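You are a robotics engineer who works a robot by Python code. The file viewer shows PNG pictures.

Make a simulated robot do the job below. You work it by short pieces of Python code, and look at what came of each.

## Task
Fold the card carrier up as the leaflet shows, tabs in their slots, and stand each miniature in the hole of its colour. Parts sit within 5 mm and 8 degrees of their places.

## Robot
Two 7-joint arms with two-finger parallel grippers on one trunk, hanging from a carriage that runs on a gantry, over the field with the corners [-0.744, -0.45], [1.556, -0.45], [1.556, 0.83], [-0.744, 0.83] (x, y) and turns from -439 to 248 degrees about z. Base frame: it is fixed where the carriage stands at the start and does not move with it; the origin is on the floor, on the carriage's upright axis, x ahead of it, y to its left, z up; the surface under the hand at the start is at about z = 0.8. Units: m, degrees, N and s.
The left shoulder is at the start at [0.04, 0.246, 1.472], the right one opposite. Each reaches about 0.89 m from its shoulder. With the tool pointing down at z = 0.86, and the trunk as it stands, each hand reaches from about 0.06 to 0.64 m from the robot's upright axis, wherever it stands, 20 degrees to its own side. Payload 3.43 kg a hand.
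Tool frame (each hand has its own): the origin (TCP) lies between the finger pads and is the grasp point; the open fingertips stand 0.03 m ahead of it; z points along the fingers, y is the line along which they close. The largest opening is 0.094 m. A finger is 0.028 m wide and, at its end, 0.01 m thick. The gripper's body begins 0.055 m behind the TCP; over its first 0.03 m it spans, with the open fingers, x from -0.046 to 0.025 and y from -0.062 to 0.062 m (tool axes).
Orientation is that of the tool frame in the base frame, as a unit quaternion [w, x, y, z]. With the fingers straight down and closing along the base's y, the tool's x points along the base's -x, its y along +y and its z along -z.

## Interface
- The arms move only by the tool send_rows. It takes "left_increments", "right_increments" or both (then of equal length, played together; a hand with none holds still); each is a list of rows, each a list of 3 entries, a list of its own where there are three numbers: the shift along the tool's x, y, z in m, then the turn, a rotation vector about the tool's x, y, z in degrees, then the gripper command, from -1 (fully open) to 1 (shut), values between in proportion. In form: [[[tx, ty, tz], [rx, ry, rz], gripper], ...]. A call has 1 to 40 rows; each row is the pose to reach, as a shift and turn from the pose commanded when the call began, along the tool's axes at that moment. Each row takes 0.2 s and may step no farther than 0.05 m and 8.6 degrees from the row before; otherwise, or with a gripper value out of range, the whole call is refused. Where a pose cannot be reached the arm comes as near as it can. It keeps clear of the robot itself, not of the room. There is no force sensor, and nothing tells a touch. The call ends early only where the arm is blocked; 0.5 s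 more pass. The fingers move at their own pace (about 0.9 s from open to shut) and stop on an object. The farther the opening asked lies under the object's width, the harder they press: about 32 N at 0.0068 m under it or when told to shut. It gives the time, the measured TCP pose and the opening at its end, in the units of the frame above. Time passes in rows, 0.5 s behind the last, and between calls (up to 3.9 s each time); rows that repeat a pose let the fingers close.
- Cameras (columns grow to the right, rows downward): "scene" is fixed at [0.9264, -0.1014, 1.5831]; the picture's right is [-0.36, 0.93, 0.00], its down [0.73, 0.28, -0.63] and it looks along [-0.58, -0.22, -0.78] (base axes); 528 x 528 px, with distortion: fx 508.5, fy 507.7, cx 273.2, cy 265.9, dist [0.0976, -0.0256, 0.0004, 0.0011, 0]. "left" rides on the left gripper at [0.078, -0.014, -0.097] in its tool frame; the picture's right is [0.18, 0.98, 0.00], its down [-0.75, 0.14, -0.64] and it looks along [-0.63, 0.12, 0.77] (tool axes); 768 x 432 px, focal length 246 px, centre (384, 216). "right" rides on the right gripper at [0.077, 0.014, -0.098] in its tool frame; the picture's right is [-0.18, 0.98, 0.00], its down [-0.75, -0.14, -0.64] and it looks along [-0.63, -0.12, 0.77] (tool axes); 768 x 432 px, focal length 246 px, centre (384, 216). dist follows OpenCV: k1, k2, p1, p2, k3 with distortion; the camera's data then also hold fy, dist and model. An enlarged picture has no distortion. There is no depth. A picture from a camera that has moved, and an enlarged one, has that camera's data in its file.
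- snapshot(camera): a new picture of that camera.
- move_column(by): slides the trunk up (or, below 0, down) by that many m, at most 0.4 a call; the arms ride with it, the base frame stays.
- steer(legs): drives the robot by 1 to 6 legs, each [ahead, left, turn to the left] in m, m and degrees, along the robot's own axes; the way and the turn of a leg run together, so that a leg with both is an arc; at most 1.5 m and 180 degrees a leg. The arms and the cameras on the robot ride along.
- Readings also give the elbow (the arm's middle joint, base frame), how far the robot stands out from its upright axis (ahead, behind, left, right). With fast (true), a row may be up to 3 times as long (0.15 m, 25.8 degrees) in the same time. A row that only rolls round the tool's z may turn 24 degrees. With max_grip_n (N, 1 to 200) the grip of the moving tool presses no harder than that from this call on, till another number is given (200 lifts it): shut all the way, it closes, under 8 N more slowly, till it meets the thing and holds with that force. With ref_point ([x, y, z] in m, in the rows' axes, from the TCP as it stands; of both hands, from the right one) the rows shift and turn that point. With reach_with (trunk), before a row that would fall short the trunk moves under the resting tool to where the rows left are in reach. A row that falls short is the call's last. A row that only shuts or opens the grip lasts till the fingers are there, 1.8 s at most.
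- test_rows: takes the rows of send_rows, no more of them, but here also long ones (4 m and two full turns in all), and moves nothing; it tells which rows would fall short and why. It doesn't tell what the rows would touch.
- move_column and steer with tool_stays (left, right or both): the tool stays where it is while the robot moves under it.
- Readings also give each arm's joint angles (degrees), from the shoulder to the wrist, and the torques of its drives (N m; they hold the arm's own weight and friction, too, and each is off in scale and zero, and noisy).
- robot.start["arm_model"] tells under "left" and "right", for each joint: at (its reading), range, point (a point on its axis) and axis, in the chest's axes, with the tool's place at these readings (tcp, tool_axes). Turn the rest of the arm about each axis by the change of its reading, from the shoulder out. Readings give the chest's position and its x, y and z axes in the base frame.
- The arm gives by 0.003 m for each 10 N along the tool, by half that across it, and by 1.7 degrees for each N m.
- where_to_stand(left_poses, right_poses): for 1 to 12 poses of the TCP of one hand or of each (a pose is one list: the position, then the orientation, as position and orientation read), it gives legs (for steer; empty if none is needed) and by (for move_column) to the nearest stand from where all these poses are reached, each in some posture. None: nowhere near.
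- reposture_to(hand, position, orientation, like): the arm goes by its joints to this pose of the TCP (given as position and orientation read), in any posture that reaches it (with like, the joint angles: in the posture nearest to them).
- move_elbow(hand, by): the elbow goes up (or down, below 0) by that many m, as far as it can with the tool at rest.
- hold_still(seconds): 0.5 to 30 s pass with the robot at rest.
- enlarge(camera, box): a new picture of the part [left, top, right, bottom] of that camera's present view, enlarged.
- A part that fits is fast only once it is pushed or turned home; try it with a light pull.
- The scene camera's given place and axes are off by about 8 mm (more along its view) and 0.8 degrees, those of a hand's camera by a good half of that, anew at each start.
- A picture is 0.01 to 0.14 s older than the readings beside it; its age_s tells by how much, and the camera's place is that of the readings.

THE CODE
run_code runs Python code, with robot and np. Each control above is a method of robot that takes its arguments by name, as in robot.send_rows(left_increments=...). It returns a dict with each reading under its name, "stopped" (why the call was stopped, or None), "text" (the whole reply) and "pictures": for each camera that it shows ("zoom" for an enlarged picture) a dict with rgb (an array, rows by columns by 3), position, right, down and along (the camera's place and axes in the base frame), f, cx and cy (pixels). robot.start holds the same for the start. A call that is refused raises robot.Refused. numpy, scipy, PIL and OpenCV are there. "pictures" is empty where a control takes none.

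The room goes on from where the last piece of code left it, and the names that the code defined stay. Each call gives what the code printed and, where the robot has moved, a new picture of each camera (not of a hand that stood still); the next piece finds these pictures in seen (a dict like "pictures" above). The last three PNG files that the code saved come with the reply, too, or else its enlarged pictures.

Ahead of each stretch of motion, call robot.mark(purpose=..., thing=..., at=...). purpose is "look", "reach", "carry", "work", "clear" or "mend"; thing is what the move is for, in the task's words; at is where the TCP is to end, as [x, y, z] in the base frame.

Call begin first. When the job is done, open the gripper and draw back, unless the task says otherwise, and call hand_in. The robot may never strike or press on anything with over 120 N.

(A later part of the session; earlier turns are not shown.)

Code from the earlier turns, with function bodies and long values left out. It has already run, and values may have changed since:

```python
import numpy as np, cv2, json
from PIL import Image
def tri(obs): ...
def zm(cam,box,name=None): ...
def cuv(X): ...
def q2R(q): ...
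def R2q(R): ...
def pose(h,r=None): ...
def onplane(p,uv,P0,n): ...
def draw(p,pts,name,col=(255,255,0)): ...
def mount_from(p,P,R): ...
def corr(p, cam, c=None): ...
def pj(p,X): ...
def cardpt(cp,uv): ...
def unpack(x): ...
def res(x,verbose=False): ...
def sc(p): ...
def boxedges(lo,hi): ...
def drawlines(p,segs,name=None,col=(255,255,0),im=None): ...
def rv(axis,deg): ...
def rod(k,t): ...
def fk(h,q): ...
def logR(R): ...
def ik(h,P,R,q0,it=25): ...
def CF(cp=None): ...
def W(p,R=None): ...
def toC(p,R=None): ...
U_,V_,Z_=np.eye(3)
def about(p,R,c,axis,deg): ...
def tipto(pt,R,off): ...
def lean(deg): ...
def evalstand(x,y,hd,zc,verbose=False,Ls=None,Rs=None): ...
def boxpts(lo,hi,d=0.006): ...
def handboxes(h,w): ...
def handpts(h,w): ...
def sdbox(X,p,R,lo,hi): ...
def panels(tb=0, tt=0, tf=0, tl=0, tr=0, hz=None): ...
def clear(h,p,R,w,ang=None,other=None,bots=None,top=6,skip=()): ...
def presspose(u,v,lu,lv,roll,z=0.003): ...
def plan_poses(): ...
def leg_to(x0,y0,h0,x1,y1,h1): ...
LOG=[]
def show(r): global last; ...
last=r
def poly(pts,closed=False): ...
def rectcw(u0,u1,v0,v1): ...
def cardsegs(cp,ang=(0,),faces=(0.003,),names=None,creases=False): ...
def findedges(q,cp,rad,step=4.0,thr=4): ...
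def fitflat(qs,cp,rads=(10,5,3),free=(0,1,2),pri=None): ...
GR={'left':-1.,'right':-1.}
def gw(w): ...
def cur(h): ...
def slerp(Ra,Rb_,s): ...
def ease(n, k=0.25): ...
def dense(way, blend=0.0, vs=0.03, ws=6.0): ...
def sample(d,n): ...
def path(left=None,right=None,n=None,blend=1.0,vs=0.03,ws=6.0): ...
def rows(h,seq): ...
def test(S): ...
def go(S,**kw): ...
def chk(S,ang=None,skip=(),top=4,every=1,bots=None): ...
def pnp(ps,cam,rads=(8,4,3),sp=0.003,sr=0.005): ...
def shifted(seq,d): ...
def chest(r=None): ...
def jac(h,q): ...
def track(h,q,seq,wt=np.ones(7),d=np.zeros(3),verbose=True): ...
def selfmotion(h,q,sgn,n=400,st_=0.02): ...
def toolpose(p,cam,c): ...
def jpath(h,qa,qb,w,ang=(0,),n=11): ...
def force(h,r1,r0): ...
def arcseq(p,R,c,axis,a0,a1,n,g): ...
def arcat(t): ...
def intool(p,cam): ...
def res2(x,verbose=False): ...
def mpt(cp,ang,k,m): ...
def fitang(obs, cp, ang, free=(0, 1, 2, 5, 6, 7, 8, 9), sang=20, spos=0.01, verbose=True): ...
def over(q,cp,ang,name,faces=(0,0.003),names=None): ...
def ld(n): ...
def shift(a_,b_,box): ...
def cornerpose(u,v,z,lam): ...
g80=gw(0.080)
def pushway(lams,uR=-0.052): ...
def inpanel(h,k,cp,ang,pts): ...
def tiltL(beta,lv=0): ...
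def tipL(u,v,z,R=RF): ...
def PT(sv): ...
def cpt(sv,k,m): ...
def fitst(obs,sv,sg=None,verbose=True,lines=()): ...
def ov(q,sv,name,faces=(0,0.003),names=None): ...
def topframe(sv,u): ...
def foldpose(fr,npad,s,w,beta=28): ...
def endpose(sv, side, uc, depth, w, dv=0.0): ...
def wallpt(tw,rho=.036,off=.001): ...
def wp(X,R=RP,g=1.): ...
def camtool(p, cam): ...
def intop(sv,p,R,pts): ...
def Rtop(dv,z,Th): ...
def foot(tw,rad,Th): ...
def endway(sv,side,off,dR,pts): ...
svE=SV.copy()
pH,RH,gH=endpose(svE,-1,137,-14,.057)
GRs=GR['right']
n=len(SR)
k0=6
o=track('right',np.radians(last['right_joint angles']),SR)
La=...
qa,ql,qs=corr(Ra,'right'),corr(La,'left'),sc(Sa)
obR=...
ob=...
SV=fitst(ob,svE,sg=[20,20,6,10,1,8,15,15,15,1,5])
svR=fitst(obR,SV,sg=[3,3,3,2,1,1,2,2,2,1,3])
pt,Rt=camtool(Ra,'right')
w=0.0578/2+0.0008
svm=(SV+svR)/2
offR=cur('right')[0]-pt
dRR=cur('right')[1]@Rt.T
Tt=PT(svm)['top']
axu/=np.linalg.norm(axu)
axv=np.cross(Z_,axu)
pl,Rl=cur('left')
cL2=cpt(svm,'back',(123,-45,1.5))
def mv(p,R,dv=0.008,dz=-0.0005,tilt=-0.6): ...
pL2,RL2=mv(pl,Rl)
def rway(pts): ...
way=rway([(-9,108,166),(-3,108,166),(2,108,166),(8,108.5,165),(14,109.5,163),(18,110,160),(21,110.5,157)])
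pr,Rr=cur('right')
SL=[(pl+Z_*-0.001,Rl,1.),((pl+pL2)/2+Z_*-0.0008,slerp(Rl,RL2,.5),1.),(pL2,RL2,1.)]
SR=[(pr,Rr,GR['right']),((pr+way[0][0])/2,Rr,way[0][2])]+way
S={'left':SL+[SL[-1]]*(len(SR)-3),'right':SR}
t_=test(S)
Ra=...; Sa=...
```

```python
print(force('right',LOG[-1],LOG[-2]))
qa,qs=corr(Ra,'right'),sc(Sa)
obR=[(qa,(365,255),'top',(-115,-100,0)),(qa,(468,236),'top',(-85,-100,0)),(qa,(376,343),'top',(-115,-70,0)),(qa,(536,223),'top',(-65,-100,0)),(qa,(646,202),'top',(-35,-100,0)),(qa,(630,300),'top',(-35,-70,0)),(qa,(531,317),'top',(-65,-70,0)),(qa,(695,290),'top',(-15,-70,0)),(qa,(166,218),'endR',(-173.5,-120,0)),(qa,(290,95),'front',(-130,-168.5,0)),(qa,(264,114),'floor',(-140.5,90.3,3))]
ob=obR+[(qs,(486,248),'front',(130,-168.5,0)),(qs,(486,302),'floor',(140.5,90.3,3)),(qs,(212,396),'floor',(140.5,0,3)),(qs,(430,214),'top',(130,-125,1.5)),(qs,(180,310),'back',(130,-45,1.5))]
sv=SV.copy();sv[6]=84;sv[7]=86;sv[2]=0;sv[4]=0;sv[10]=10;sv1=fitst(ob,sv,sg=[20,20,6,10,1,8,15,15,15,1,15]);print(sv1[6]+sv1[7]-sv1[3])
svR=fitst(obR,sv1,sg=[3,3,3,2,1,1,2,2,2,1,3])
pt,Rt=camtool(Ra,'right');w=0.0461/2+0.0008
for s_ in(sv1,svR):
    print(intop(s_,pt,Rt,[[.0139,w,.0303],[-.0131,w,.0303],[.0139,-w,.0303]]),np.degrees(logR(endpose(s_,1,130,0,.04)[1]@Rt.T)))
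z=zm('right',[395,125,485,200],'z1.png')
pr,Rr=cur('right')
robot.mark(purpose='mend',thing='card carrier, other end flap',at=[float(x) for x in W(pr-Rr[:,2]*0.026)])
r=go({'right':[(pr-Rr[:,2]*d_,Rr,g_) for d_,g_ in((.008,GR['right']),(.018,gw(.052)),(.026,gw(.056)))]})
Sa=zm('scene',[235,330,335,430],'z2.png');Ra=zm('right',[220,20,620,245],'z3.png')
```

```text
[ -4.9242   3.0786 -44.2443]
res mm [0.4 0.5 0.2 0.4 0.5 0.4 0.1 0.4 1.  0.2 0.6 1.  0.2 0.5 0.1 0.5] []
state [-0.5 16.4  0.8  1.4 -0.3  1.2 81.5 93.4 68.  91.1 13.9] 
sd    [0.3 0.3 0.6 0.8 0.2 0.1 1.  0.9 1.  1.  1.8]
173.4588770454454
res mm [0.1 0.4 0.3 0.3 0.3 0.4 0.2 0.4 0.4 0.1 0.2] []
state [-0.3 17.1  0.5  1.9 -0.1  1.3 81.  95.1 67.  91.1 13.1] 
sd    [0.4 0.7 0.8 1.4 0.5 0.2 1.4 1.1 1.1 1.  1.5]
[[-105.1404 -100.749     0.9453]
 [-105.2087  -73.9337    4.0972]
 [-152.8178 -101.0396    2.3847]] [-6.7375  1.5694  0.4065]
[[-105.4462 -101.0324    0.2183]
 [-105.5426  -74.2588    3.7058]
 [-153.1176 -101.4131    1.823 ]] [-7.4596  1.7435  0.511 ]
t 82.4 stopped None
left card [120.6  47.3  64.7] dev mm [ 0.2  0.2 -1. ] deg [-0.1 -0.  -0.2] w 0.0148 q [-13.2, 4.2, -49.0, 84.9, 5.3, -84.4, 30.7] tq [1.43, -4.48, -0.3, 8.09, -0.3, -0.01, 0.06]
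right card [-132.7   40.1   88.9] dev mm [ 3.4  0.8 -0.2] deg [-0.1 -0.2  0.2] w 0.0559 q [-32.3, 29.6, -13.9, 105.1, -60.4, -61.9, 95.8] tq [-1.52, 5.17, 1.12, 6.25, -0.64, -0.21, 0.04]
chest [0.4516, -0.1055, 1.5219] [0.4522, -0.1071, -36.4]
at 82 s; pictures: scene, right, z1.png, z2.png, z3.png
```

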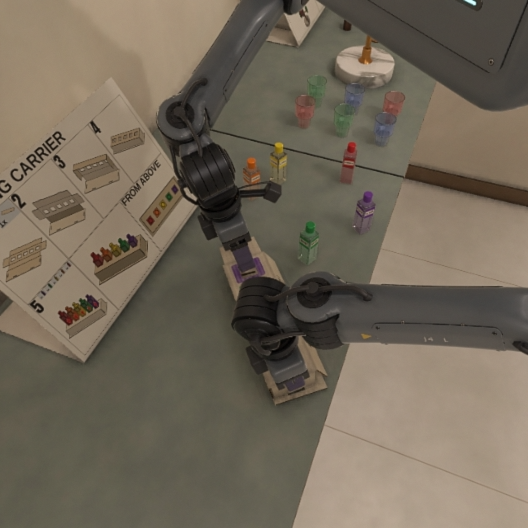

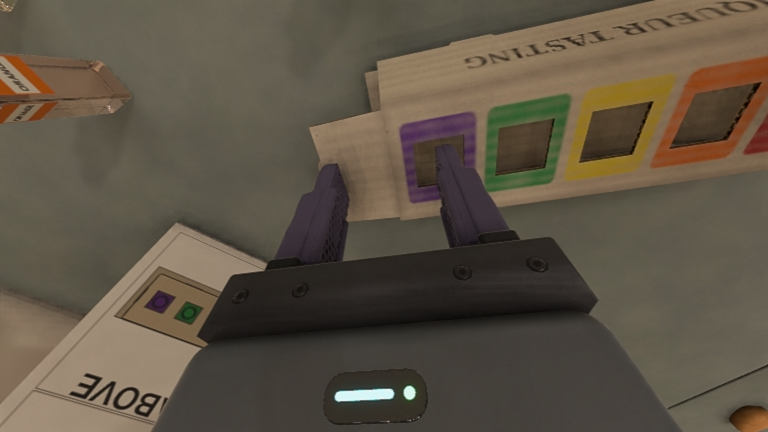

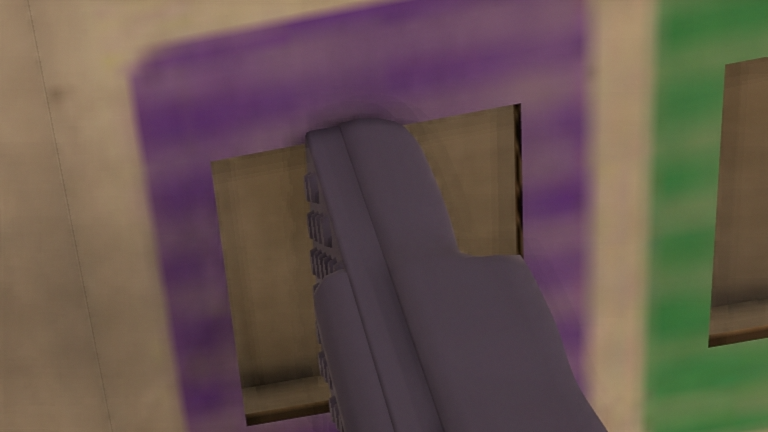

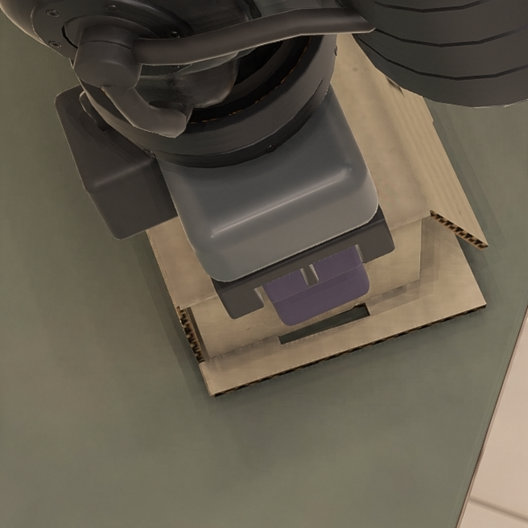

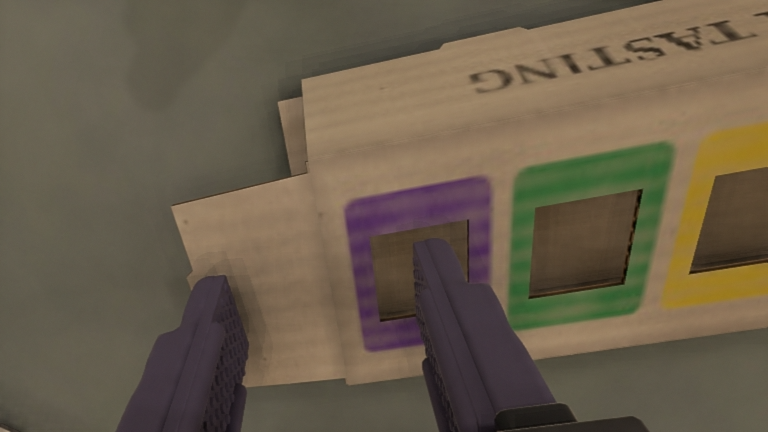

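```python
La=zm('left',[0,0,520,292],'z2.png');Sb=zm('scene',[265,355,325,415],'z1.png')
qa,qs=corr(Ra,'right'),sc(Sa)
obR=[(qa,(371,236),'top',(-115,-100,0)),(qa,(469,219),'top',(-85,-100,0)),(qa,(380,321),'top',(-115,-70,0)),(qa,(535,207),'top',(-65,-100,0)),(qa,(643,189),'top',(-35,-100,0)),(qa,(627,283),'top',(-35,-70,0)),(qa,(529,299),'top',(-65,-70,0)),(qa,(690,274),'top',(-15,-70,0)),(qa,(171,206),'endR',(-173.5,-120,0)),(qa,(302,80),'front',(-130,-168.5,0)),(qa,(277,102),'floor',(-140.5,90.3,3))]
ob=obR+[(qs,(489,245),'front',(130,-168.5,0)),(qs,(486,304),'floor',(140.5,90.3,3)),(qs,(212,395),'floor',(140.5,0,3)),(qs,(432,212),'top',(130,-125,1.5)),(qs,(181,308),'back',(130,-45,1.5))]
sv=sv1.copy();sv[10]=5;SV=fitst(ob,sv,sg=[20,20,6,10,1,8,15,15,15,1,15]);print(SV[6]+SV[7]-SV[3])
print(cpt(SV,'back',(130,-45,1.5))*1000,cpt(SV,'back',(-130,-45,1.5))*1000)
svR=fitst(obR,SV,sg=[3,3,3,2,1,1,2,2,2,1,3])
pt,Rt=camtool(Ra,'right');w=0.0559/2+0.0008;print((pt-cur('right')[0])*1000)
for s_ in(SV,svR):
    print(intop(s_,pt,Rt,[[.0139,w,.0303],[-.0131,w,.0303],[.0139,-w,.0303]]),np.degrees(logR(endpose(s_,1,130,0,.04)[1]@Rt.T)))
```

```text
res mm [0.5 0.3 0.1 0.6 0.3 0.8 0.3 0.3 0.6 0.3 0.7 0.8 0.2 0.4 0.1 0.4] []
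state [-1.  16.9  1.5  0.5 -0.   0.9 81.1 91.9 68.3 91.1  1.4] 
sd    [0.3 0.3 0.6 0.9 0.2 0.1 1.1 0.9 1.  1.  2.3]
172.46639825732407
[129.1187  11.7204  47.5209] [-130.8459    7.4284   47.3684]
res mm [0.3 0.2 0.1 0.5 0.1 0.8 0.4 0.3 0.3 0.2 0.3] []
state [-0.9 17.3  1.4  1.3  0.2  1.  81.2 93.3 67.4 91.1  0.7] 
sd    [0.4 0.6 0.9 1.4 0.5 0.2 1.4 1.1 1.1 1.  1.9]
[2.9744 0.1133 1.9658]
[[-102.9254  -98.8728   -8.6618]
 [-102.9864  -71.9793   -6.2666]
 [-160.4252  -99.0014   -8.6823]] [-5.0885 -0.1155  0.123 ]
[[-103.1732  -98.9389   -9.1707]
 [-103.2318  -72.0785   -6.429 ]
 [-160.6728  -99.083    -8.986 ]] [-5.8297  0.0738  0.173 ]
at 82 s; pictures: z2.png, z1.png
```

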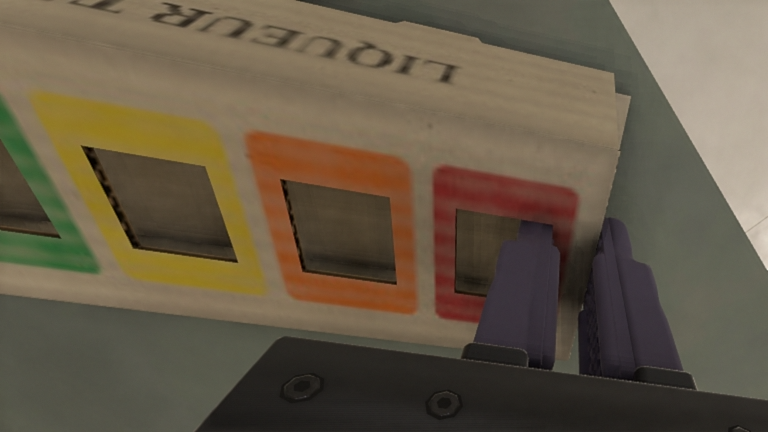

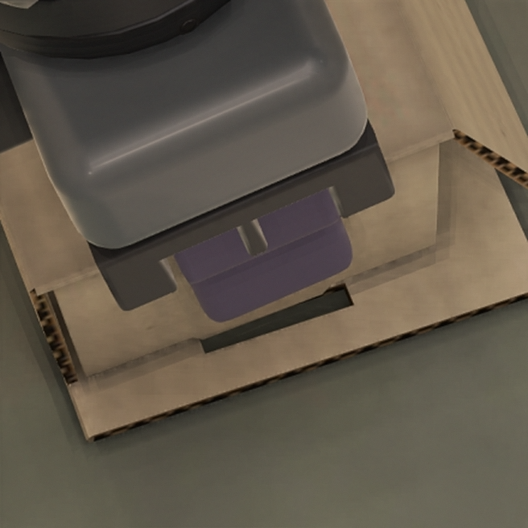

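```python
svm=(SV+svR)/2
Tt=PT(svm)['top'];axu=Tt[1][:,0].copy();axu[2]=0;axu/=np.linalg.norm(axu);axv=np.cross(Z_,axu)
pl,Rl=cur('left');cL2=cpt(svm,'back',(123,-45,1.5))
def mv(p,R): 
    p,R=about(p,R,cL2,-axu,-5.0);return p+axv*0.002+Z_*-0.0018,R
pL2,RL2=mv(pl,Rl)
def flappush(sv,t,rho,ln,gap=0):
    T=PT(sv)['top'];z=T[1][:,2];x=-T[1][:,1];o=-T[1][:,0];R=np.c_[x,np.cross(z,x),z];R=rv(x,-ln)@R
    a_=np.radians(t);c=cpt(sv,'top',(-130,-85,1.5))+rho*(np.cos(a_)*o+np.sin(a_)*z)+(0.0065+gap)*(np.sin(a_)*o-np.cos(a_)*z)
    return tipto(c,R,[0,.005,.025])+np.array([-.0018,0,-.001]),R
print(flappush(svm,90,.03,25)[1][:,2])
way=[(*mv(*flappush(svm,t,rho,ln,gap)),1.) for t,rho,ln,gap in((0,.036,0,.004),(0,.036,0,0),(10,.036,4,0),(22,.0355,9,0),(35,.0345,14,0),(48,.0335,18,0),(61,.0325,22,0),(73,.0315,24,0),(83,.031,25,0))]
pr,Rr=cur('right')
SR=[(pr+[-.006,0,.006],Rr,0.3),(pr+[-.02,-.001,.007],Rr,1.),(way[0][0]+[0,0,.005],way[0][1],1.),(way[0][0]+[0,0,.002],way[0][1],1.)]+way[1:]
SL=[(pl,Rl,1.),((pl+pL2)/2,slerp(Rl,RL2,.5),1.),(pL2,RL2,1.)]
S={'left':SL+[SL[-1]]*(len(SR)-3),'right':SR};chk(S,None,top=3,every=2);t_=test(S)
for p,R,g in SR[:6]+SR[-1:]: print(((p+R[:,2]*.03)*1000).round(1))
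if 'every row' in t_['text']:
    robot.mark(purpose='work',thing='card carrier, other end flap',at=[float(x) for x in W(way[-1][0])])
    r=go(S)
    Sa=zm('scene',[235,330,335,430],'z1.png');Ra=zm('right',[300,20,620,200],'z3.png')
```

```text
[ 0.4196  0.1201 -0.8997]
left 12 [((33.1, 0), ('tip-', 'table')), ((33.3, 0), ('tip+', 'table')), ((58.4, 0), ('fin-', 'table'))]
right 12 [((10.3, 11), ('tip-', 'table')), ((14.4, 11), ('tip+', 'table')), ((31.3, 11), ('fin-', 'table'))]
every row is in reach
[-142.2   45.8   65.8]
[-156.2   44.8   66.8]
[-174.2   46.6   63.6]
[-174.2   46.6   60.6]
[-174.2   47.5   54.6]
[-174.5   48.9   48.1]
[-146.    56.    17.3]
t 85.1 stopped None
left card [121.   47.5  67.3] dev mm [0.6 0.1 0.4] deg [-0.4 -0.2 -0.1] w 0.0148 q [-13.2, 1.3, -45.5, 82.9, 3.8, -88.5, 28.7] tq [0.07, -4.8, -1.43, 6.57, -0.45, -0.34, 0.03]
right card [-158.8   48.3   43.9] dev mm [-0.2 -1.7 -0. ] deg [0.1 0.3 0.3] w 0.0001 q [-36.1, 32.8, -7.9, 89.6, -52.5, -23.7, 76.5] tq [-2.29, 5.89, 1.06, 5.51, -1.05, 0.58, 0.04]
chest [0.4516, -0.1057, 1.5219] [0.4522, -0.1072, -36.4]
at 85 s; pictures: scene, right, left, z1.png, z3.png
```

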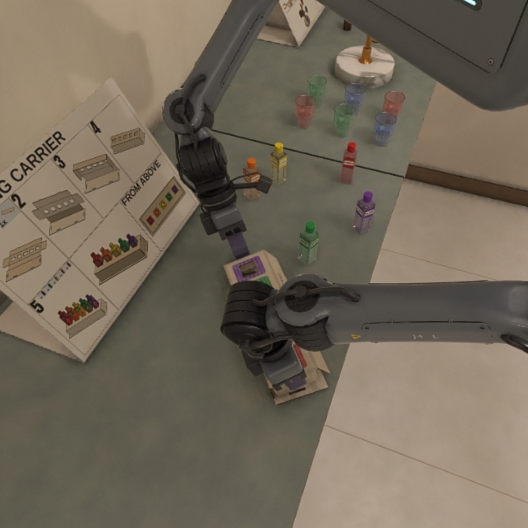

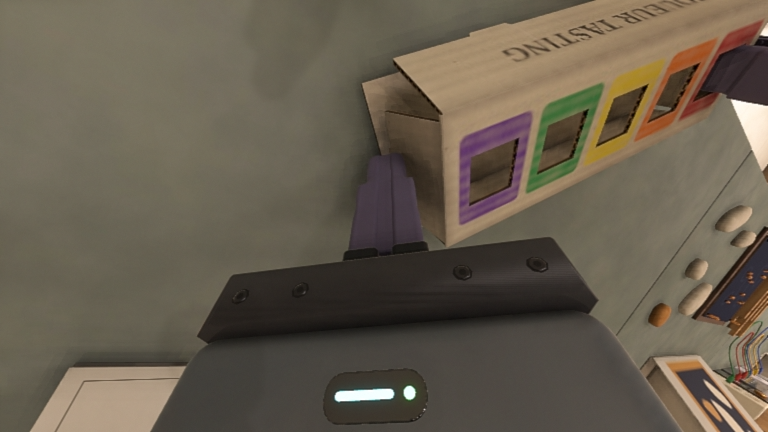

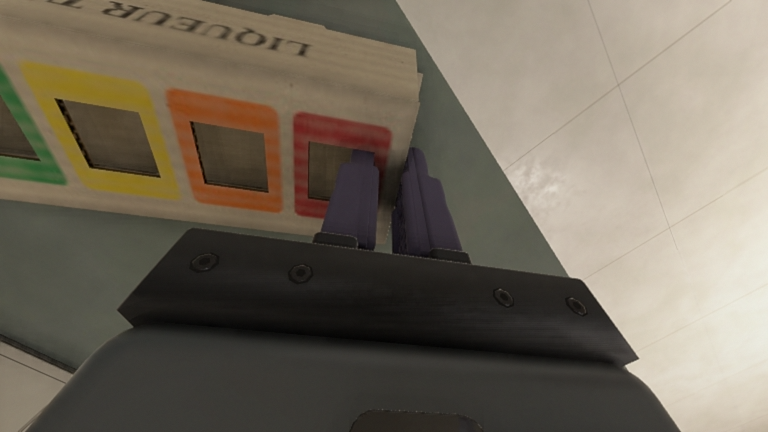

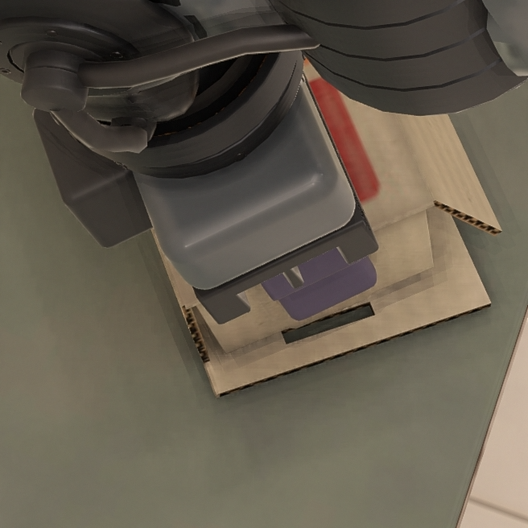

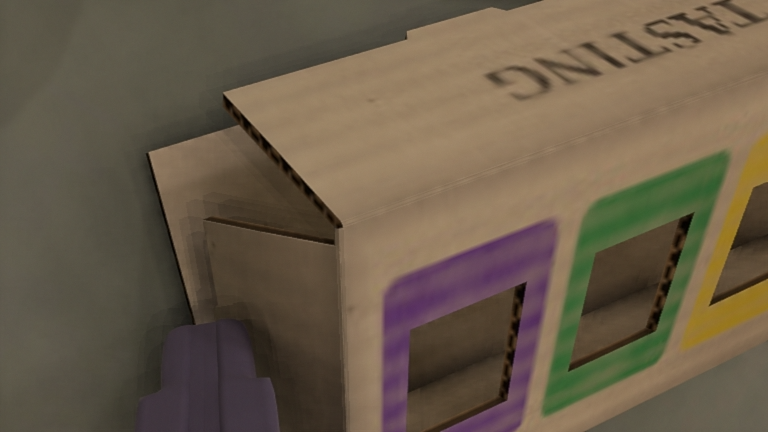

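```python
Rb2=zm('right',[350,50,470,170],'z2.png');Sb=zm('scene',[265,355,325,415],'z1.png');Sc=zm('scene',[210,235,290,315],'z3.png')
```

```text
at 85 s; pictures: z2.png, z1.png, z3.png
```

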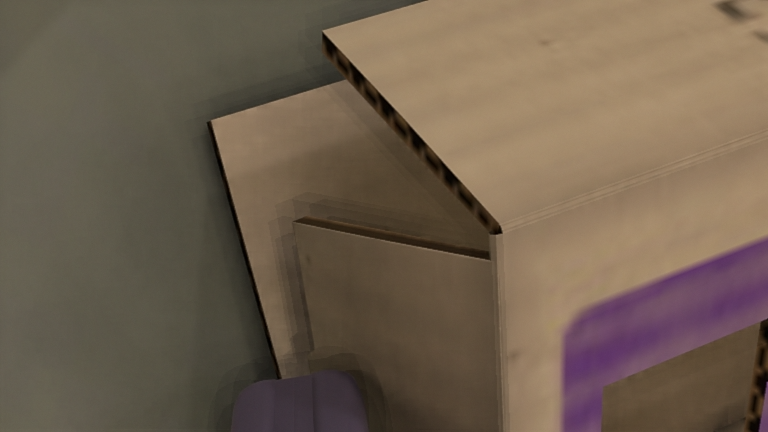

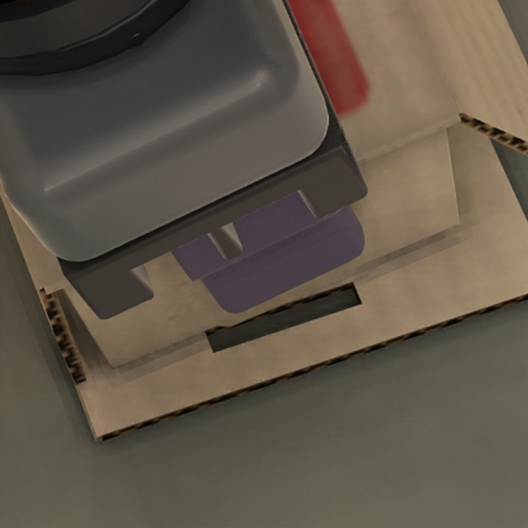

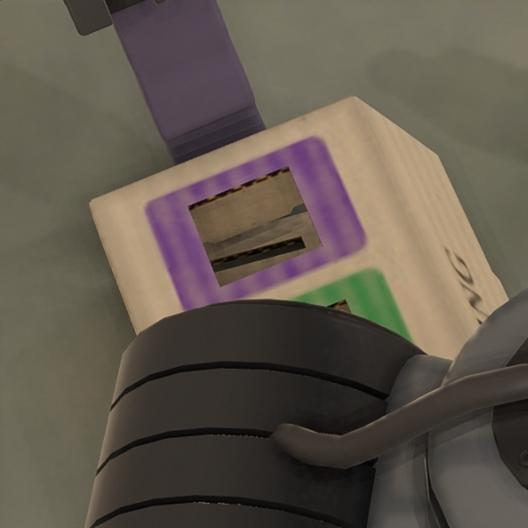

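```python
Sd=zm('scene',[232,255,267,290],'z3.png')
qa,qb,qs,qs2,qs3=corr(Ra,'right'),corr(Rb2,'right'),sc(Sa),sc(Sb),sc(Sc)
obR=[(qb,(211,122),'floor',(-140.5,90.3,3)),(qb,(325,31),'front',(-130,-168.5,0)),(qb,(294,222),'endR',(-173.5,-120,0)),(qb,(496,231),'top',(-130,-125,1.5)),(qa,(411,329),'top',(-115,-100,0)),(qa,(527,282),'top',(-85,-100,0)),(qa,(507,401),'top',(-85,-70,0)),(qa,(596,252),'top',(-65,-100,0)),(qa,(694,211),'top',(-35,-100,0)),(qa,(569,372),'top',(-65,-70,0))]
obS=[(qs,(503,231),'front',(130,-168.5,0)),(qs,(492,304),'floor',(140.5,90.3,3)),(qs2,(97,438),'floor',(140.5,0,3)),(qs2,(461,117),'top',(130,-125,1.5)),(qs2,(44,291),'back',(130,-45,1.5)),(qs2,(459,223),'endL',(173.5,-120,0)),(qs2,(116,366),'endL',(173.5,-50,0)),(qs2,(213,352),'floor',(132.25,25.3,3)),(qs2,(362,303),'floor',(132.25,54.7,3)),
(qs3,(189,206),'top',(-115,-70,0)),(qs3,(289,167),'top',(-115,-100,0)),(qs3,(323,247),'top',(-85,-100,0)),(qs3,(220,287),'top',(-85,-70,0)),(qs3,(302,236),'floor',(-132.25,54.7,3))]
lnR=[(qb,(265,330),'floor',(-140.5,90.3,3),(-140.5,0,3)),(qb,(313,349),'endR',(-173.5,-120,0),(-173.5,-99,0))]
sv=svm.copy();sv[6]=84;sv[7]=84;sv[10]=83;SV=fitst(obR+obS,sv,sg=[20,20,6,10,1,8,15,15,15,15,15],lines=lnR);print(SV[6]+SV[7]-SV[3])
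def infloor(sv,k,m):
    T=PT(sv)['floor'];return (cpt(sv,k,m)-T[0])@T[1]*1000
def tabs(sv):
    for k,m in(('endL',(176.4,-73,1.5)),('endL',(176.4,-97,1.5)),('endR',(-176.4,-73,1.5)),('endR',(-176.4,-97,1.5)),('front',(70,-171.4,1.5))): print(k,infloor(sv,k,m).round(1))
tabs(SV);ov(sc(Sd),SV,'z2.png',names=['floor','endR']);ov(qs2,SV,'z1.png',names=['floor','endL'])
```

```text
res mm [0.6 0.6 0.4 0.1 0.7 0.6 0.4 0.7 0.9 0.3 0.8 0.4 0.8 0.2 0.2 0.6 0.7 0.3 0.3 0.6 0.5 0.6 0.9 0.4] [0.7 0.2]
state [-1.3 18.8  0.2  0.3 -0.   0.9 81.  87.7 67.  92.9 82.2] 
sd    [0.2 0.2 0.4 0.6 0.2 0.1 0.7 0.5 0.6 0.6 0.6]
168.44731203831742
endL [127.7  29.5   6. ]
endL [127.7  53.   10.7]
endR [-136.3   29.4    6.3]
endR [-136.3   52.9   11. ]
front [70.  97.5 23.2]
at 85 s; pictures: z3.png, z2.png, z1.png
```

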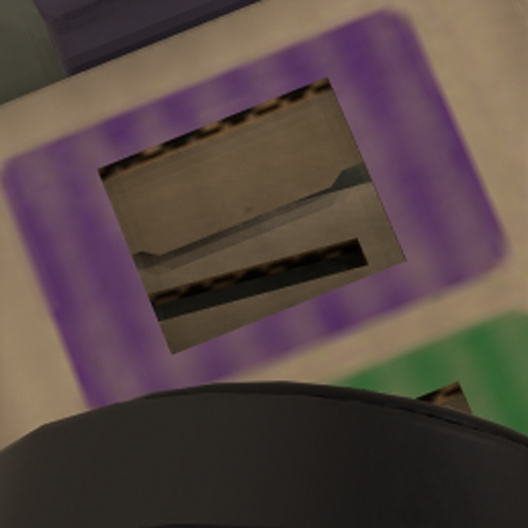

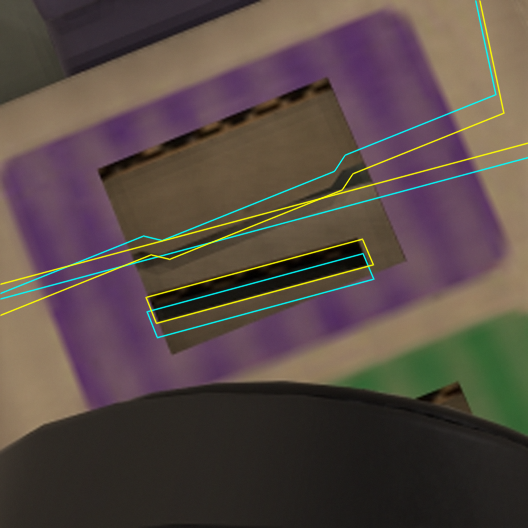

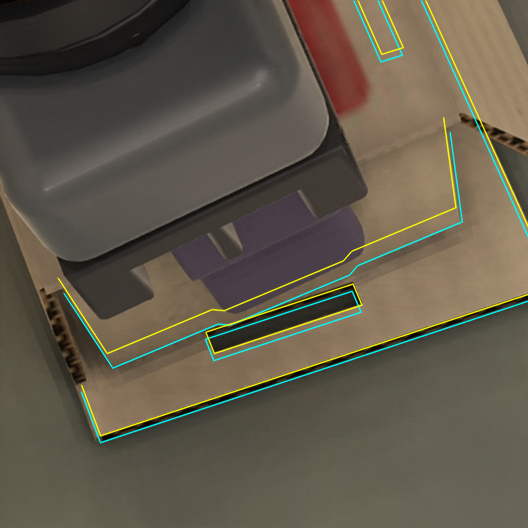

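```python
Tt=PT(SV)['top'];axu=Tt[1][:,0].copy();axu[2]=0;axu/=np.linalg.norm(axu);axv=np.cross(Z_,axu)
cL2=cpt(SV,'back',(123,-45,1.5));gL=cpt(SV,'top',(123.3,-85,2.0))
pl,Rl=cur('left');pr,Rr=cur('right')
def mv(p,R,s,dTh=4.5,dv=0.006,dz=-0.0003):
    p,R=about(p,R,cL2,-axu,dTh*s);return p+(axv*dv+Z_*dz)*s,R
SL=[];SR=[]
for s in ease(5):
    s1=min(1,s*1.5)
    p,R=about(pl,Rl,gL,axv,-3.5*s1);SL.append((*mv(p,R,s),1.))
    SR.append((*mv(pr+axu*0.004*s1,Rr,s),1.))
robot.mark(purpose='work',thing='card carrier, end tabs',at=[float(x) for x in W(SL[-1][0])])
r=go({'left':SL,'right':SR})
Sb=zm('scene',[270,350,335,415],'z1.png');Sd=zm('scene',[230,250,275,295],'z2.png');Rb2=zm('right',[350,50,550,170],'z3.png')
```

```text
t 86.6 stopped None
left card [120.6  54.4  65.4] dev mm [ 1.1 -0.5  1.6] deg [-0.2  0.4 -0.4] w 0.0148 q [-11.3, 5.2, -53.5, 84.0, 7.2, -86.2, 33.7] tq [0.81, -4.54, -0.24, 7.01, -0.02, 0.03, 0.34]
right card [-154.3   54.7   41.2] dev mm [ 0.4 -1.1  0.8] deg [-0.2 -0.1  0. ] w 0.0001 q [-39.5, 31.6, -7.9, 91.3, -45.6, -22.6, 71.2] tq [-4.66, 5.72, 0.33, 5.06, -1.46, 0.42, 0.03]
chest [0.4517, -0.1057, 1.5219] [0.4522, -0.1071, -36.4]
at 87 s; pictures: scene, right, left, z1.png, z2.png, z3.png
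```

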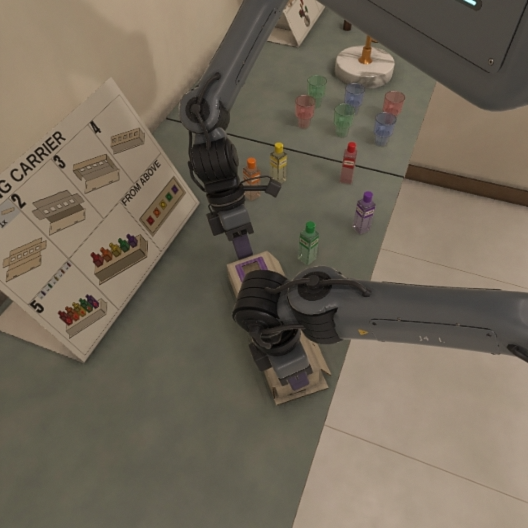

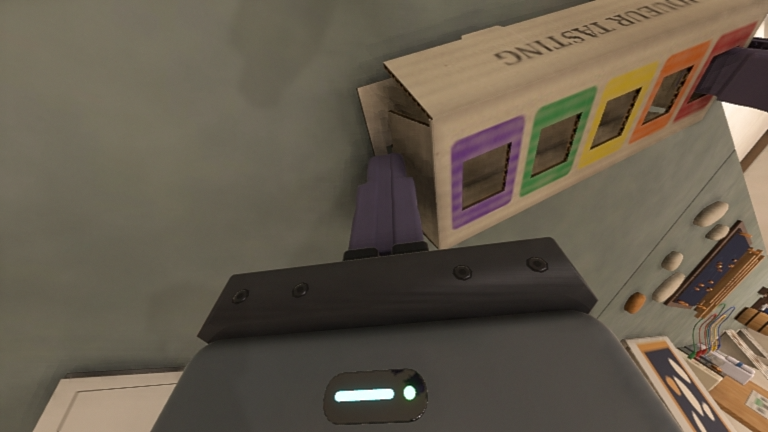

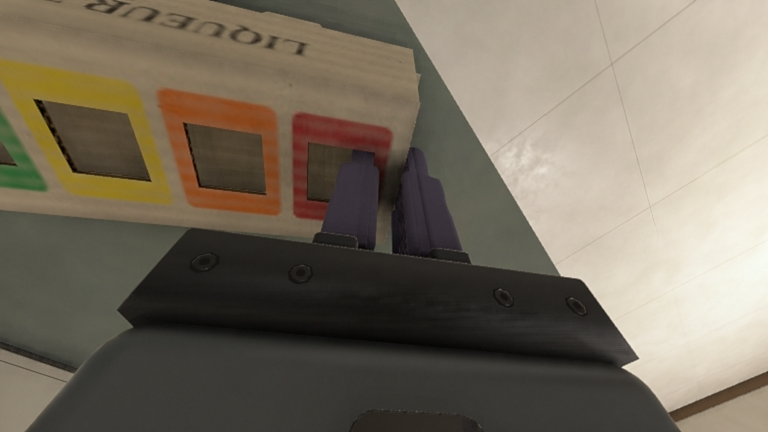

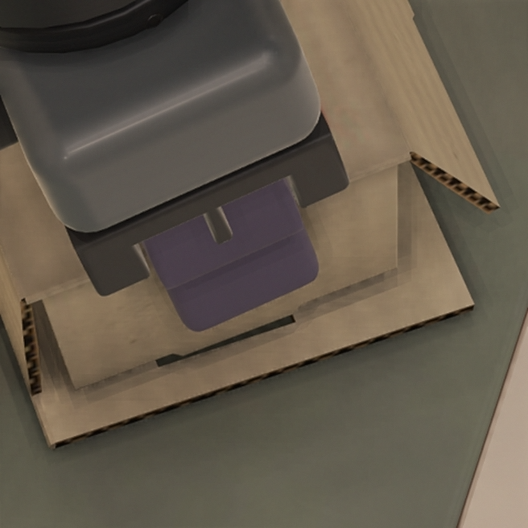

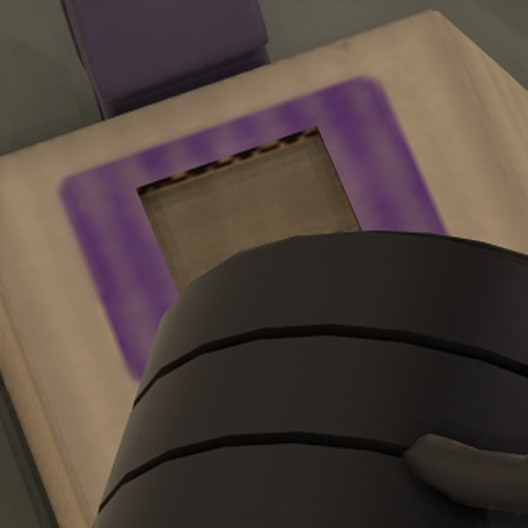

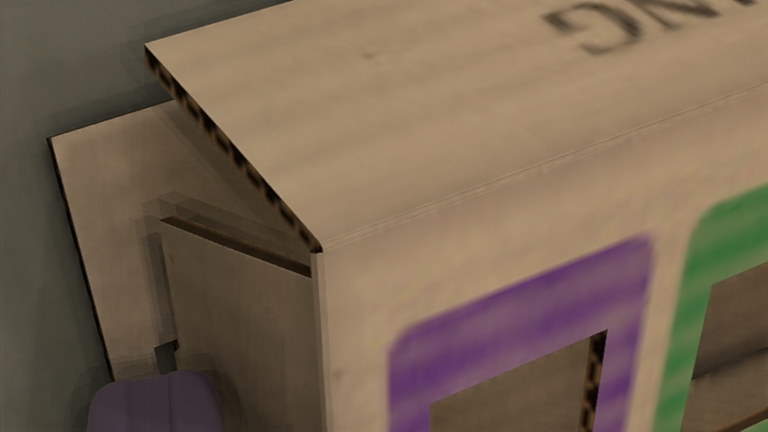

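```python
Rc_=zm('right',[368,135,416,165],'z3.png');Se=zm('scene',[284,380,316,402],'z2.png')
qb,qs2,qs3=corr(Rb2,'right'),sc(Sb),sc(Sd)
obR=[(qb,(51,139),'floor',(-140.5,90.3,3)),(qb,(147,43),'front',(-130,-168.5,0)),(qb,(161,220),'endR',(-173.5,-120,0)),(qb,(317,250),'top',(-130,-125,1.5)),(qb,(430,403),'top',(-115,-100,0)),(qb,(607,329),'top',(-85,-100,0)),(qb,(711,285),'top',(-65,-100,0)),(qb,(154,347),'floor',(-132.25,54.7,3))]
obS=[(qs2,(500,206),'front',(130,-168.5,0)),(qs2,(474,305),'floor',(140.5,90.3,3)),(qs2,(52,444),'floor',(140.5,0,3)),(qs2,(412,156),'top',(130,-125,1.5)),(qs2,(26,301),'back',(130,-45,1.5)),(qs2,(397,268),'endL',(173.5,-120,0)),(qs2,(76,388),'endL',(173.5,-50,0)),(qs2,(158,366),'floor',(132.25,25.3,3)),(qs2,(295,321),'floor',(132.25,54.7,3)),
(qs3,(136,188),'top',(-115,-70,0)),(qs3,(319,127),'top',(-115,-100,0))]
lnR=[(qb,(100,340),'floor',(-140.5,90.3,3),(-140.5,0,3)),(qb,(176,338),'endR',(-173.5,-120,0),(-173.5,-99,0))]
sv=SV.copy();sv[6]=88;sv[7]=85;sv[9]=90;sv[10]=90;SV=fitst(obR+obS,sv,sg=[20,20,6,10,1,8,15,15,15,15,15],lines=lnR);print(SV[6]+SV[7]-SV[3]);tabs(SV)
ov(sc(Se),SV,'z1.png',names=['floor','endL'])
```

```text
res mm [0.2 0.6 0.6 0.3 0.1 0.3 0.2 0.1 0.5 0.3 0.6 0.3 0.4 0.6 0.6 0.2 0.3 0.2 0.8] [0.9 0.4]
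state [-1.5 19.2  0.1 -0.6  0.2  0.9 85.6 86.8 67.  89.5 91.4] 
sd    [0.3 0.2 0.5 0.6 0.2 0.1 0.7 0.5 0.6 0.6 0.6]
172.92706722811445
endL [130.4  30.4   4.1]
endL [130.4  54.2   7.3]
endR [-128.9   30.4    4.1]
endR [-128.9   54.2    7.3]
front [70.  99.4 17. ]
at 87 s; pictures: z3.png, z2.png, z1.png
```

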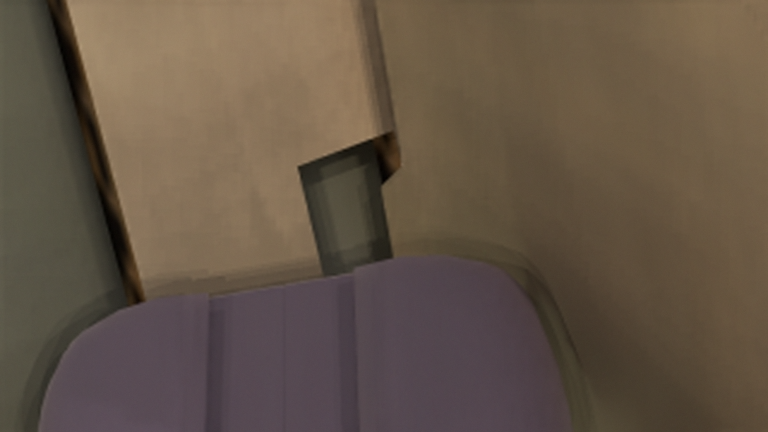

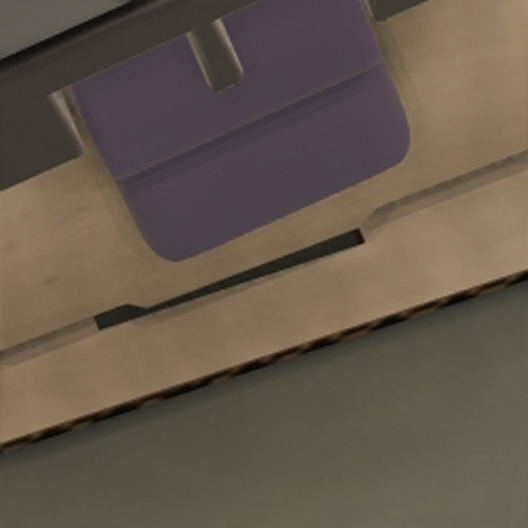

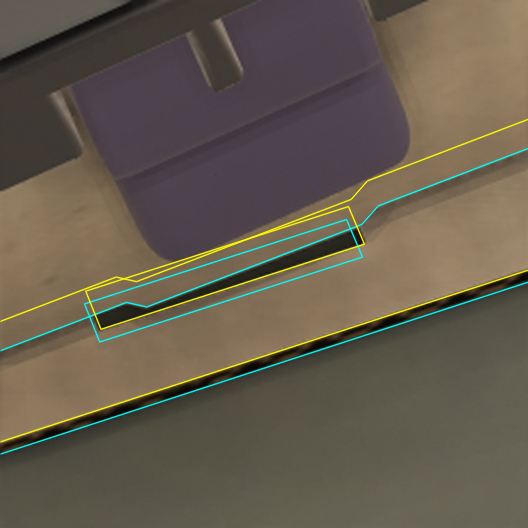

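```python
cL2=cpt(SV,'back',(123,-45,1.5));pl,Rl=cur('left');pr,Rr=cur('right')
SL=[(pl,Rl,1.)];SR=[(pr-axu*0.0008,Rr,1.)]
for s in (0.3,0.65,1.0):
    SL.append((*mv(pl,Rl,s,3.6,0.0015,0),1.));SR.append((*mv(pr-axu*0.0008,Rr,s,3.6,0.0015,0),1.))
r=go({'left':SL,'right':SR})
Sb=zm('scene',[270,350,335,415],'z1.png');Rb2=zm('right',[350,50,550,170],'z2.png');Rc_=zm('right',[368,135,416,165],'z3.png');Sd=zm('scene',[230,250,275,295])
```

```text
t 87.9 stopped None
left card [120.9  56.   64.1] dev mm [ 1.4 -1.4  2.6] deg [ 0.6  0.1 -0.2] w 0.0148 q [-10.7, 7.2, -56.8, 85.1, 8.9, -84.0, 35.9] tq [0.93, -3.17, 0.0, 6.12, -0.24, 0.48, 0.16]
right card [-153.    56.4   37.6] dev mm [ 2.5 -0.4 -0.2] deg [ 0.1  0.2 -0.2] w 0.0001 q [-41.6, 30.9, -8.1, 92.0, -40.5, -21.6, 66.9] tq [-4.53, 6.32, 1.49, 4.65, -0.71, 0.14, -0.03]
chest [0.4518, -0.1055, 1.522] [0.4522, -0.1071, -36.4]
at 88 s; pictures: scene, right, z1.png, z2.png, z3.png
```

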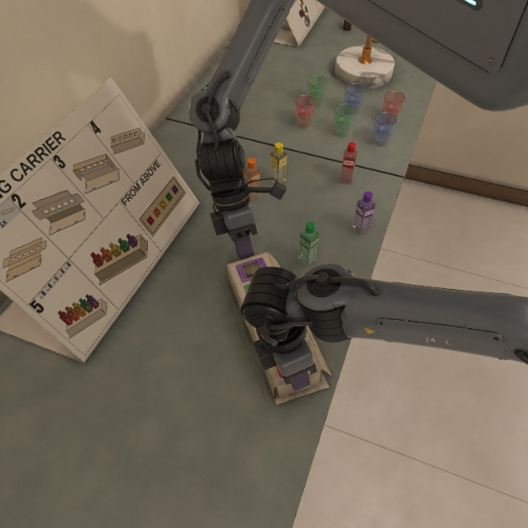

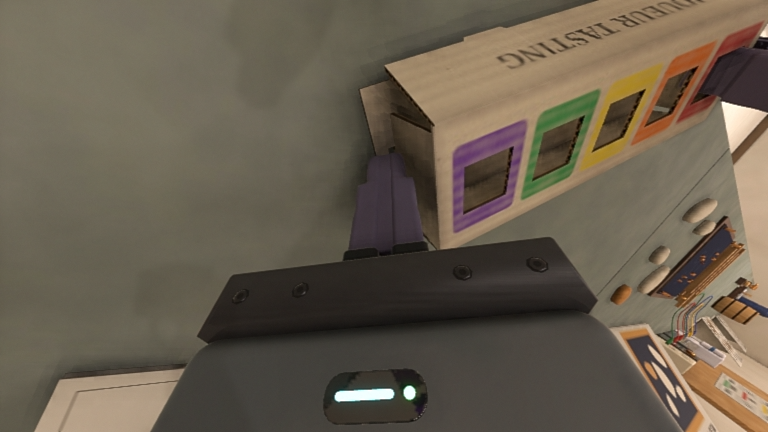

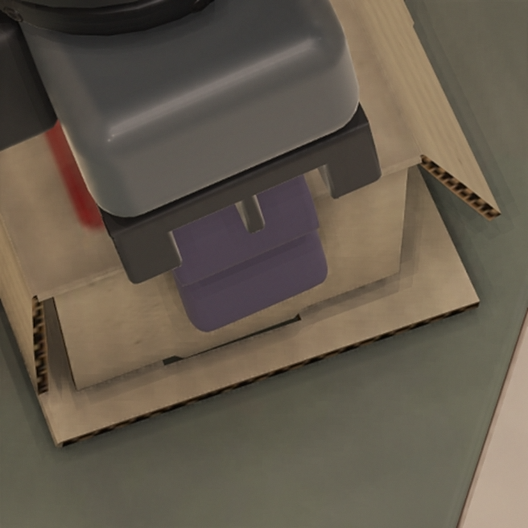

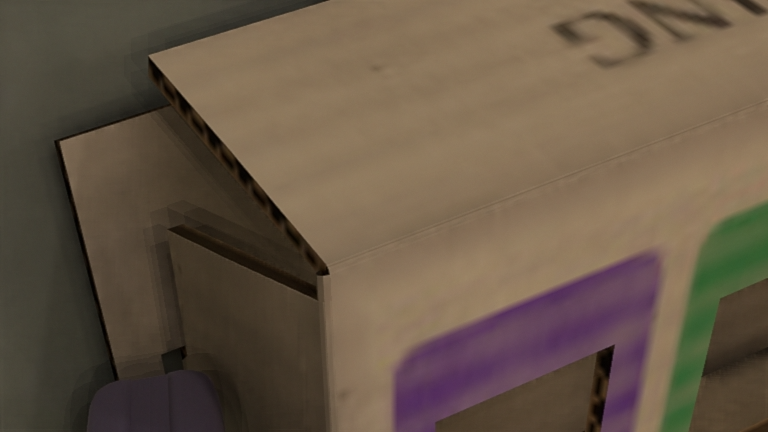

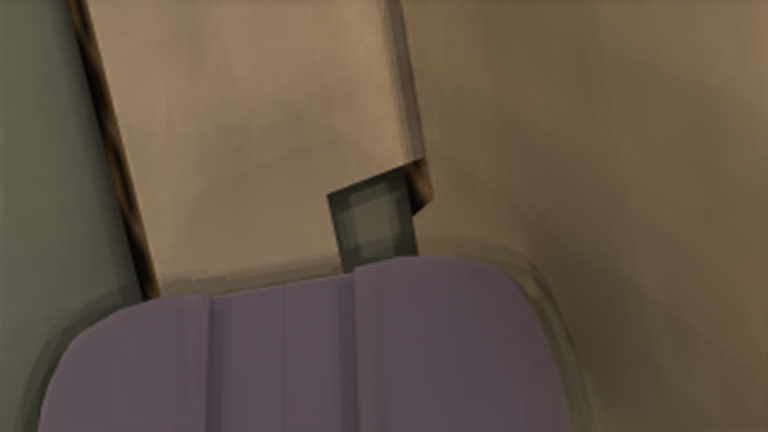

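```python
Se=zm('scene',[284,380,316,402],'z2.png')
qb,qs2,qc=corr(Rb2,'right'),sc(Sb),corr(Rc_,'right')
obR=[(qb,(58,142),'floor',(-140.5,90.3,3)),(qb,(150,55),'front',(-130,-168.5,0)),(qb,(169,229),'endR',(-173.5,-120,0)),(qb,(323,272),'top',(-130,-125,1.5)),(qb,(436,422),'top',(-115,-100,0)),(qb,(616,343),'top',(-85,-100,0)),(qb,(720,298),'top',(-65,-100,0)),(qc,(327,194),'floor',(-132.25,54.7,3)),(qc,(432,203),'endR',(-173.5,-99,0)),(qc,(413,216),'endR',(-176.4,-97,0))]
obS=[(qs2,(502,212),'front',(130,-168.5,0)),(qs2,(480,302),'floor',(140.5,90.3,3)),(qs2,(59,442),'floor',(140.5,0,3)),(qs2,(422,158),'top',(130,-125,1.5)),(qs2,(37,298),'back',(130,-45,1.5)),(qs2,(399,272),'endL',(173.5,-120,0)),(qs2,(77,389),'endL',(173.5,-50,0)),(qs2,(165,364),'floor',(132.25,25.3,3)),(qs2,(302,319),'floor',(132.25,54.7,3))]
sv=SV.copy();SV=fitst(obR+obS,sv,sg=[20,20,6,10,1,8,15,15,15,15,15]);print(SV[6]+SV[7]-SV[3]);tabs(SV)
Image.fromarray(Sd['rgb']).save('z1.png');La=zm('left',[150,100,400,240],'z3.png')
```

```text
res mm [0.3 0.4 0.4 0.2 0.2 0.5 0.3 0.1 0.3 0.  0.7 0.2 0.7 0.  0.3 0.3 0.3 0.1 0.2] []
state [-1.  19.9  1.6 -0.8  0.2  1.2 86.4 88.3 67.  89.5 92.7] 
sd    [0.4 0.3 0.5 0.6 0.3 0.1 0.6 0.4 0.6 0.6 0.5]
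175.55963888068206
endL [130.4  29.4   2.8]
endL [130.4  53.2   5. ]
endR [-127.8   29.3    2.8]
endR [-127.8   53.2    5. ]
front [70.  98.8 12.9]
at 88 s; pictures: z2.png, z1.png, z3.png
```

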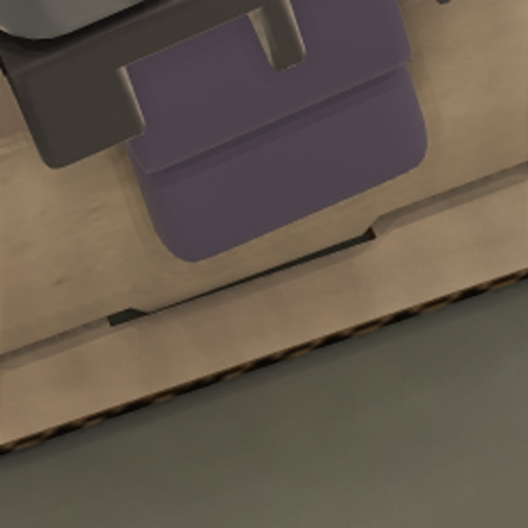

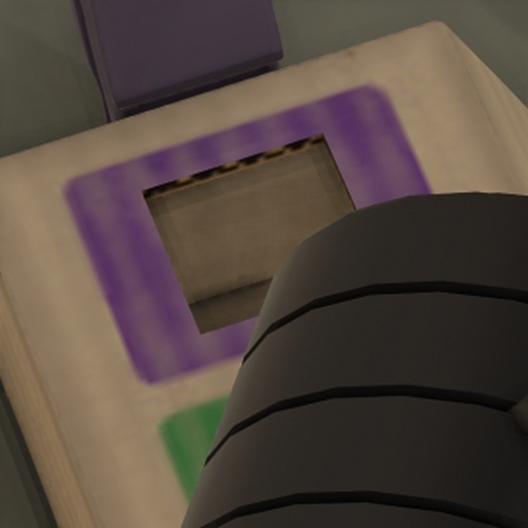

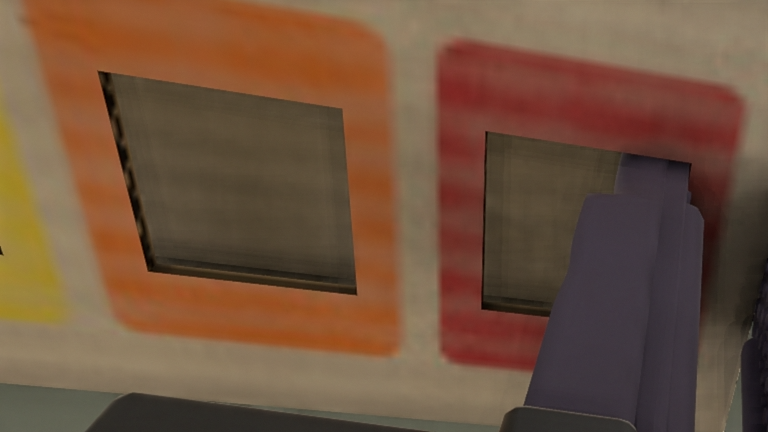

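```python
def look_tabs(names=('z1.png','z2.png','z3.png')):
    global Sb,Rb2,Rc_,Se
    Sb=zm('scene',[270,350,335,415],names[0]);Rb2=zm('right',[350,50,550,170],names[1]);Rc_=zm('right',[368,135,416,165],names[2])
cL2=cpt(SV,'back',(123,-45,1.5));pl,Rl=cur('left');pr,Rr=cur('right')
SL=[(*mv(pl,Rl,1,-1.8,0,0),1.)]*2;SR=[(*mv(pr-axu*0.0008,Rr,1,-1.0,0,0),1.),(*mv(pr-axu*0.0017,Rr,1,-1.0,0,0),1.)]
robot.mark(purpose='mend',thing='card carrier, end tabs',at=[float(x) for x in W(SR[-1][0])])
r=go({'left':SL,'right':SR});look_tabs()
```

```text
t 88.7 stopped None
left card [120.9  56.5  64.6] dev mm [ 1.4 -0.4  2. ] deg [-0.1  0.1 -0.1] w 0.0148 q [-11.0, 6.7, -55.9, 84.9, 8.5, -84.7, 35.3] tq [-0.07, -3.69, -0.39, 6.78, -0.44, 0.11, 0.0]
right card [-155.9   58.6   39.7] dev mm [1.3 1.6 1.2] deg [-0.  -0.1 -0.1] w 0.0001 q [-41.3, 31.3, -7.9, 91.6, -41.9, -21.3, 67.8] tq [-3.47, 6.1, 1.14, 5.04, -0.93, 0.54, 0.07]
chest [0.4516, -0.1056, 1.5219] [0.4522, -0.1071, -36.4]
at 89 s; pictures: scene, z1.png, z2.png, z3.png
```

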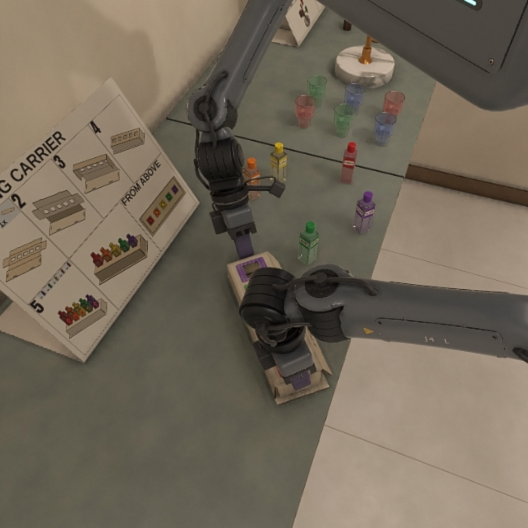

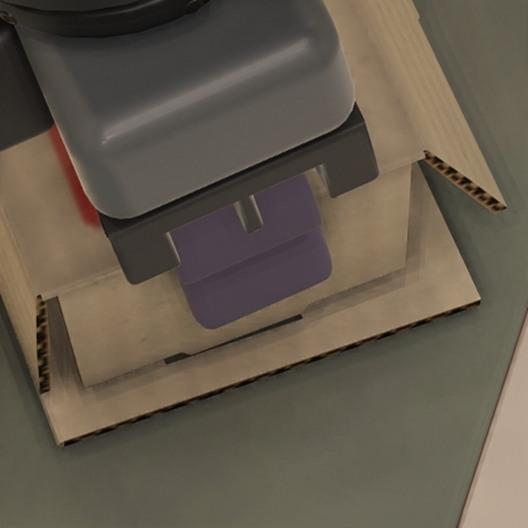

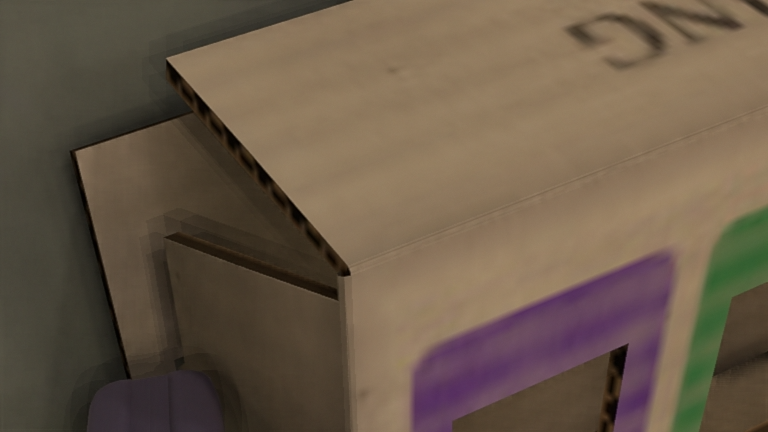

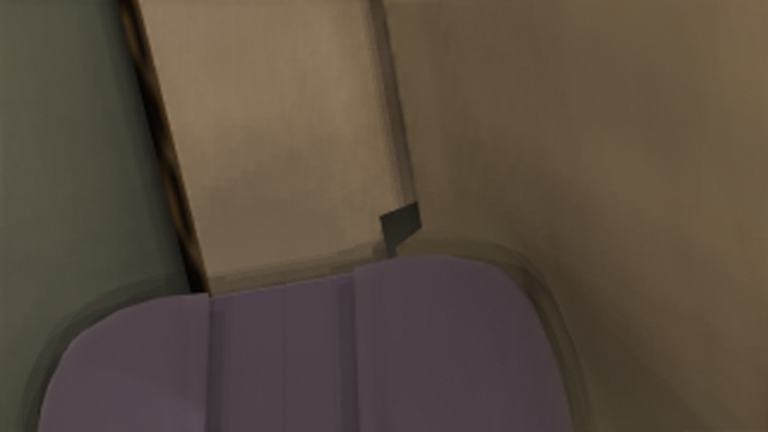

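```python
import inspect
look_tabs()
```

```text
at 89 s; pictures: z1.png, z2.png, z3.png
```

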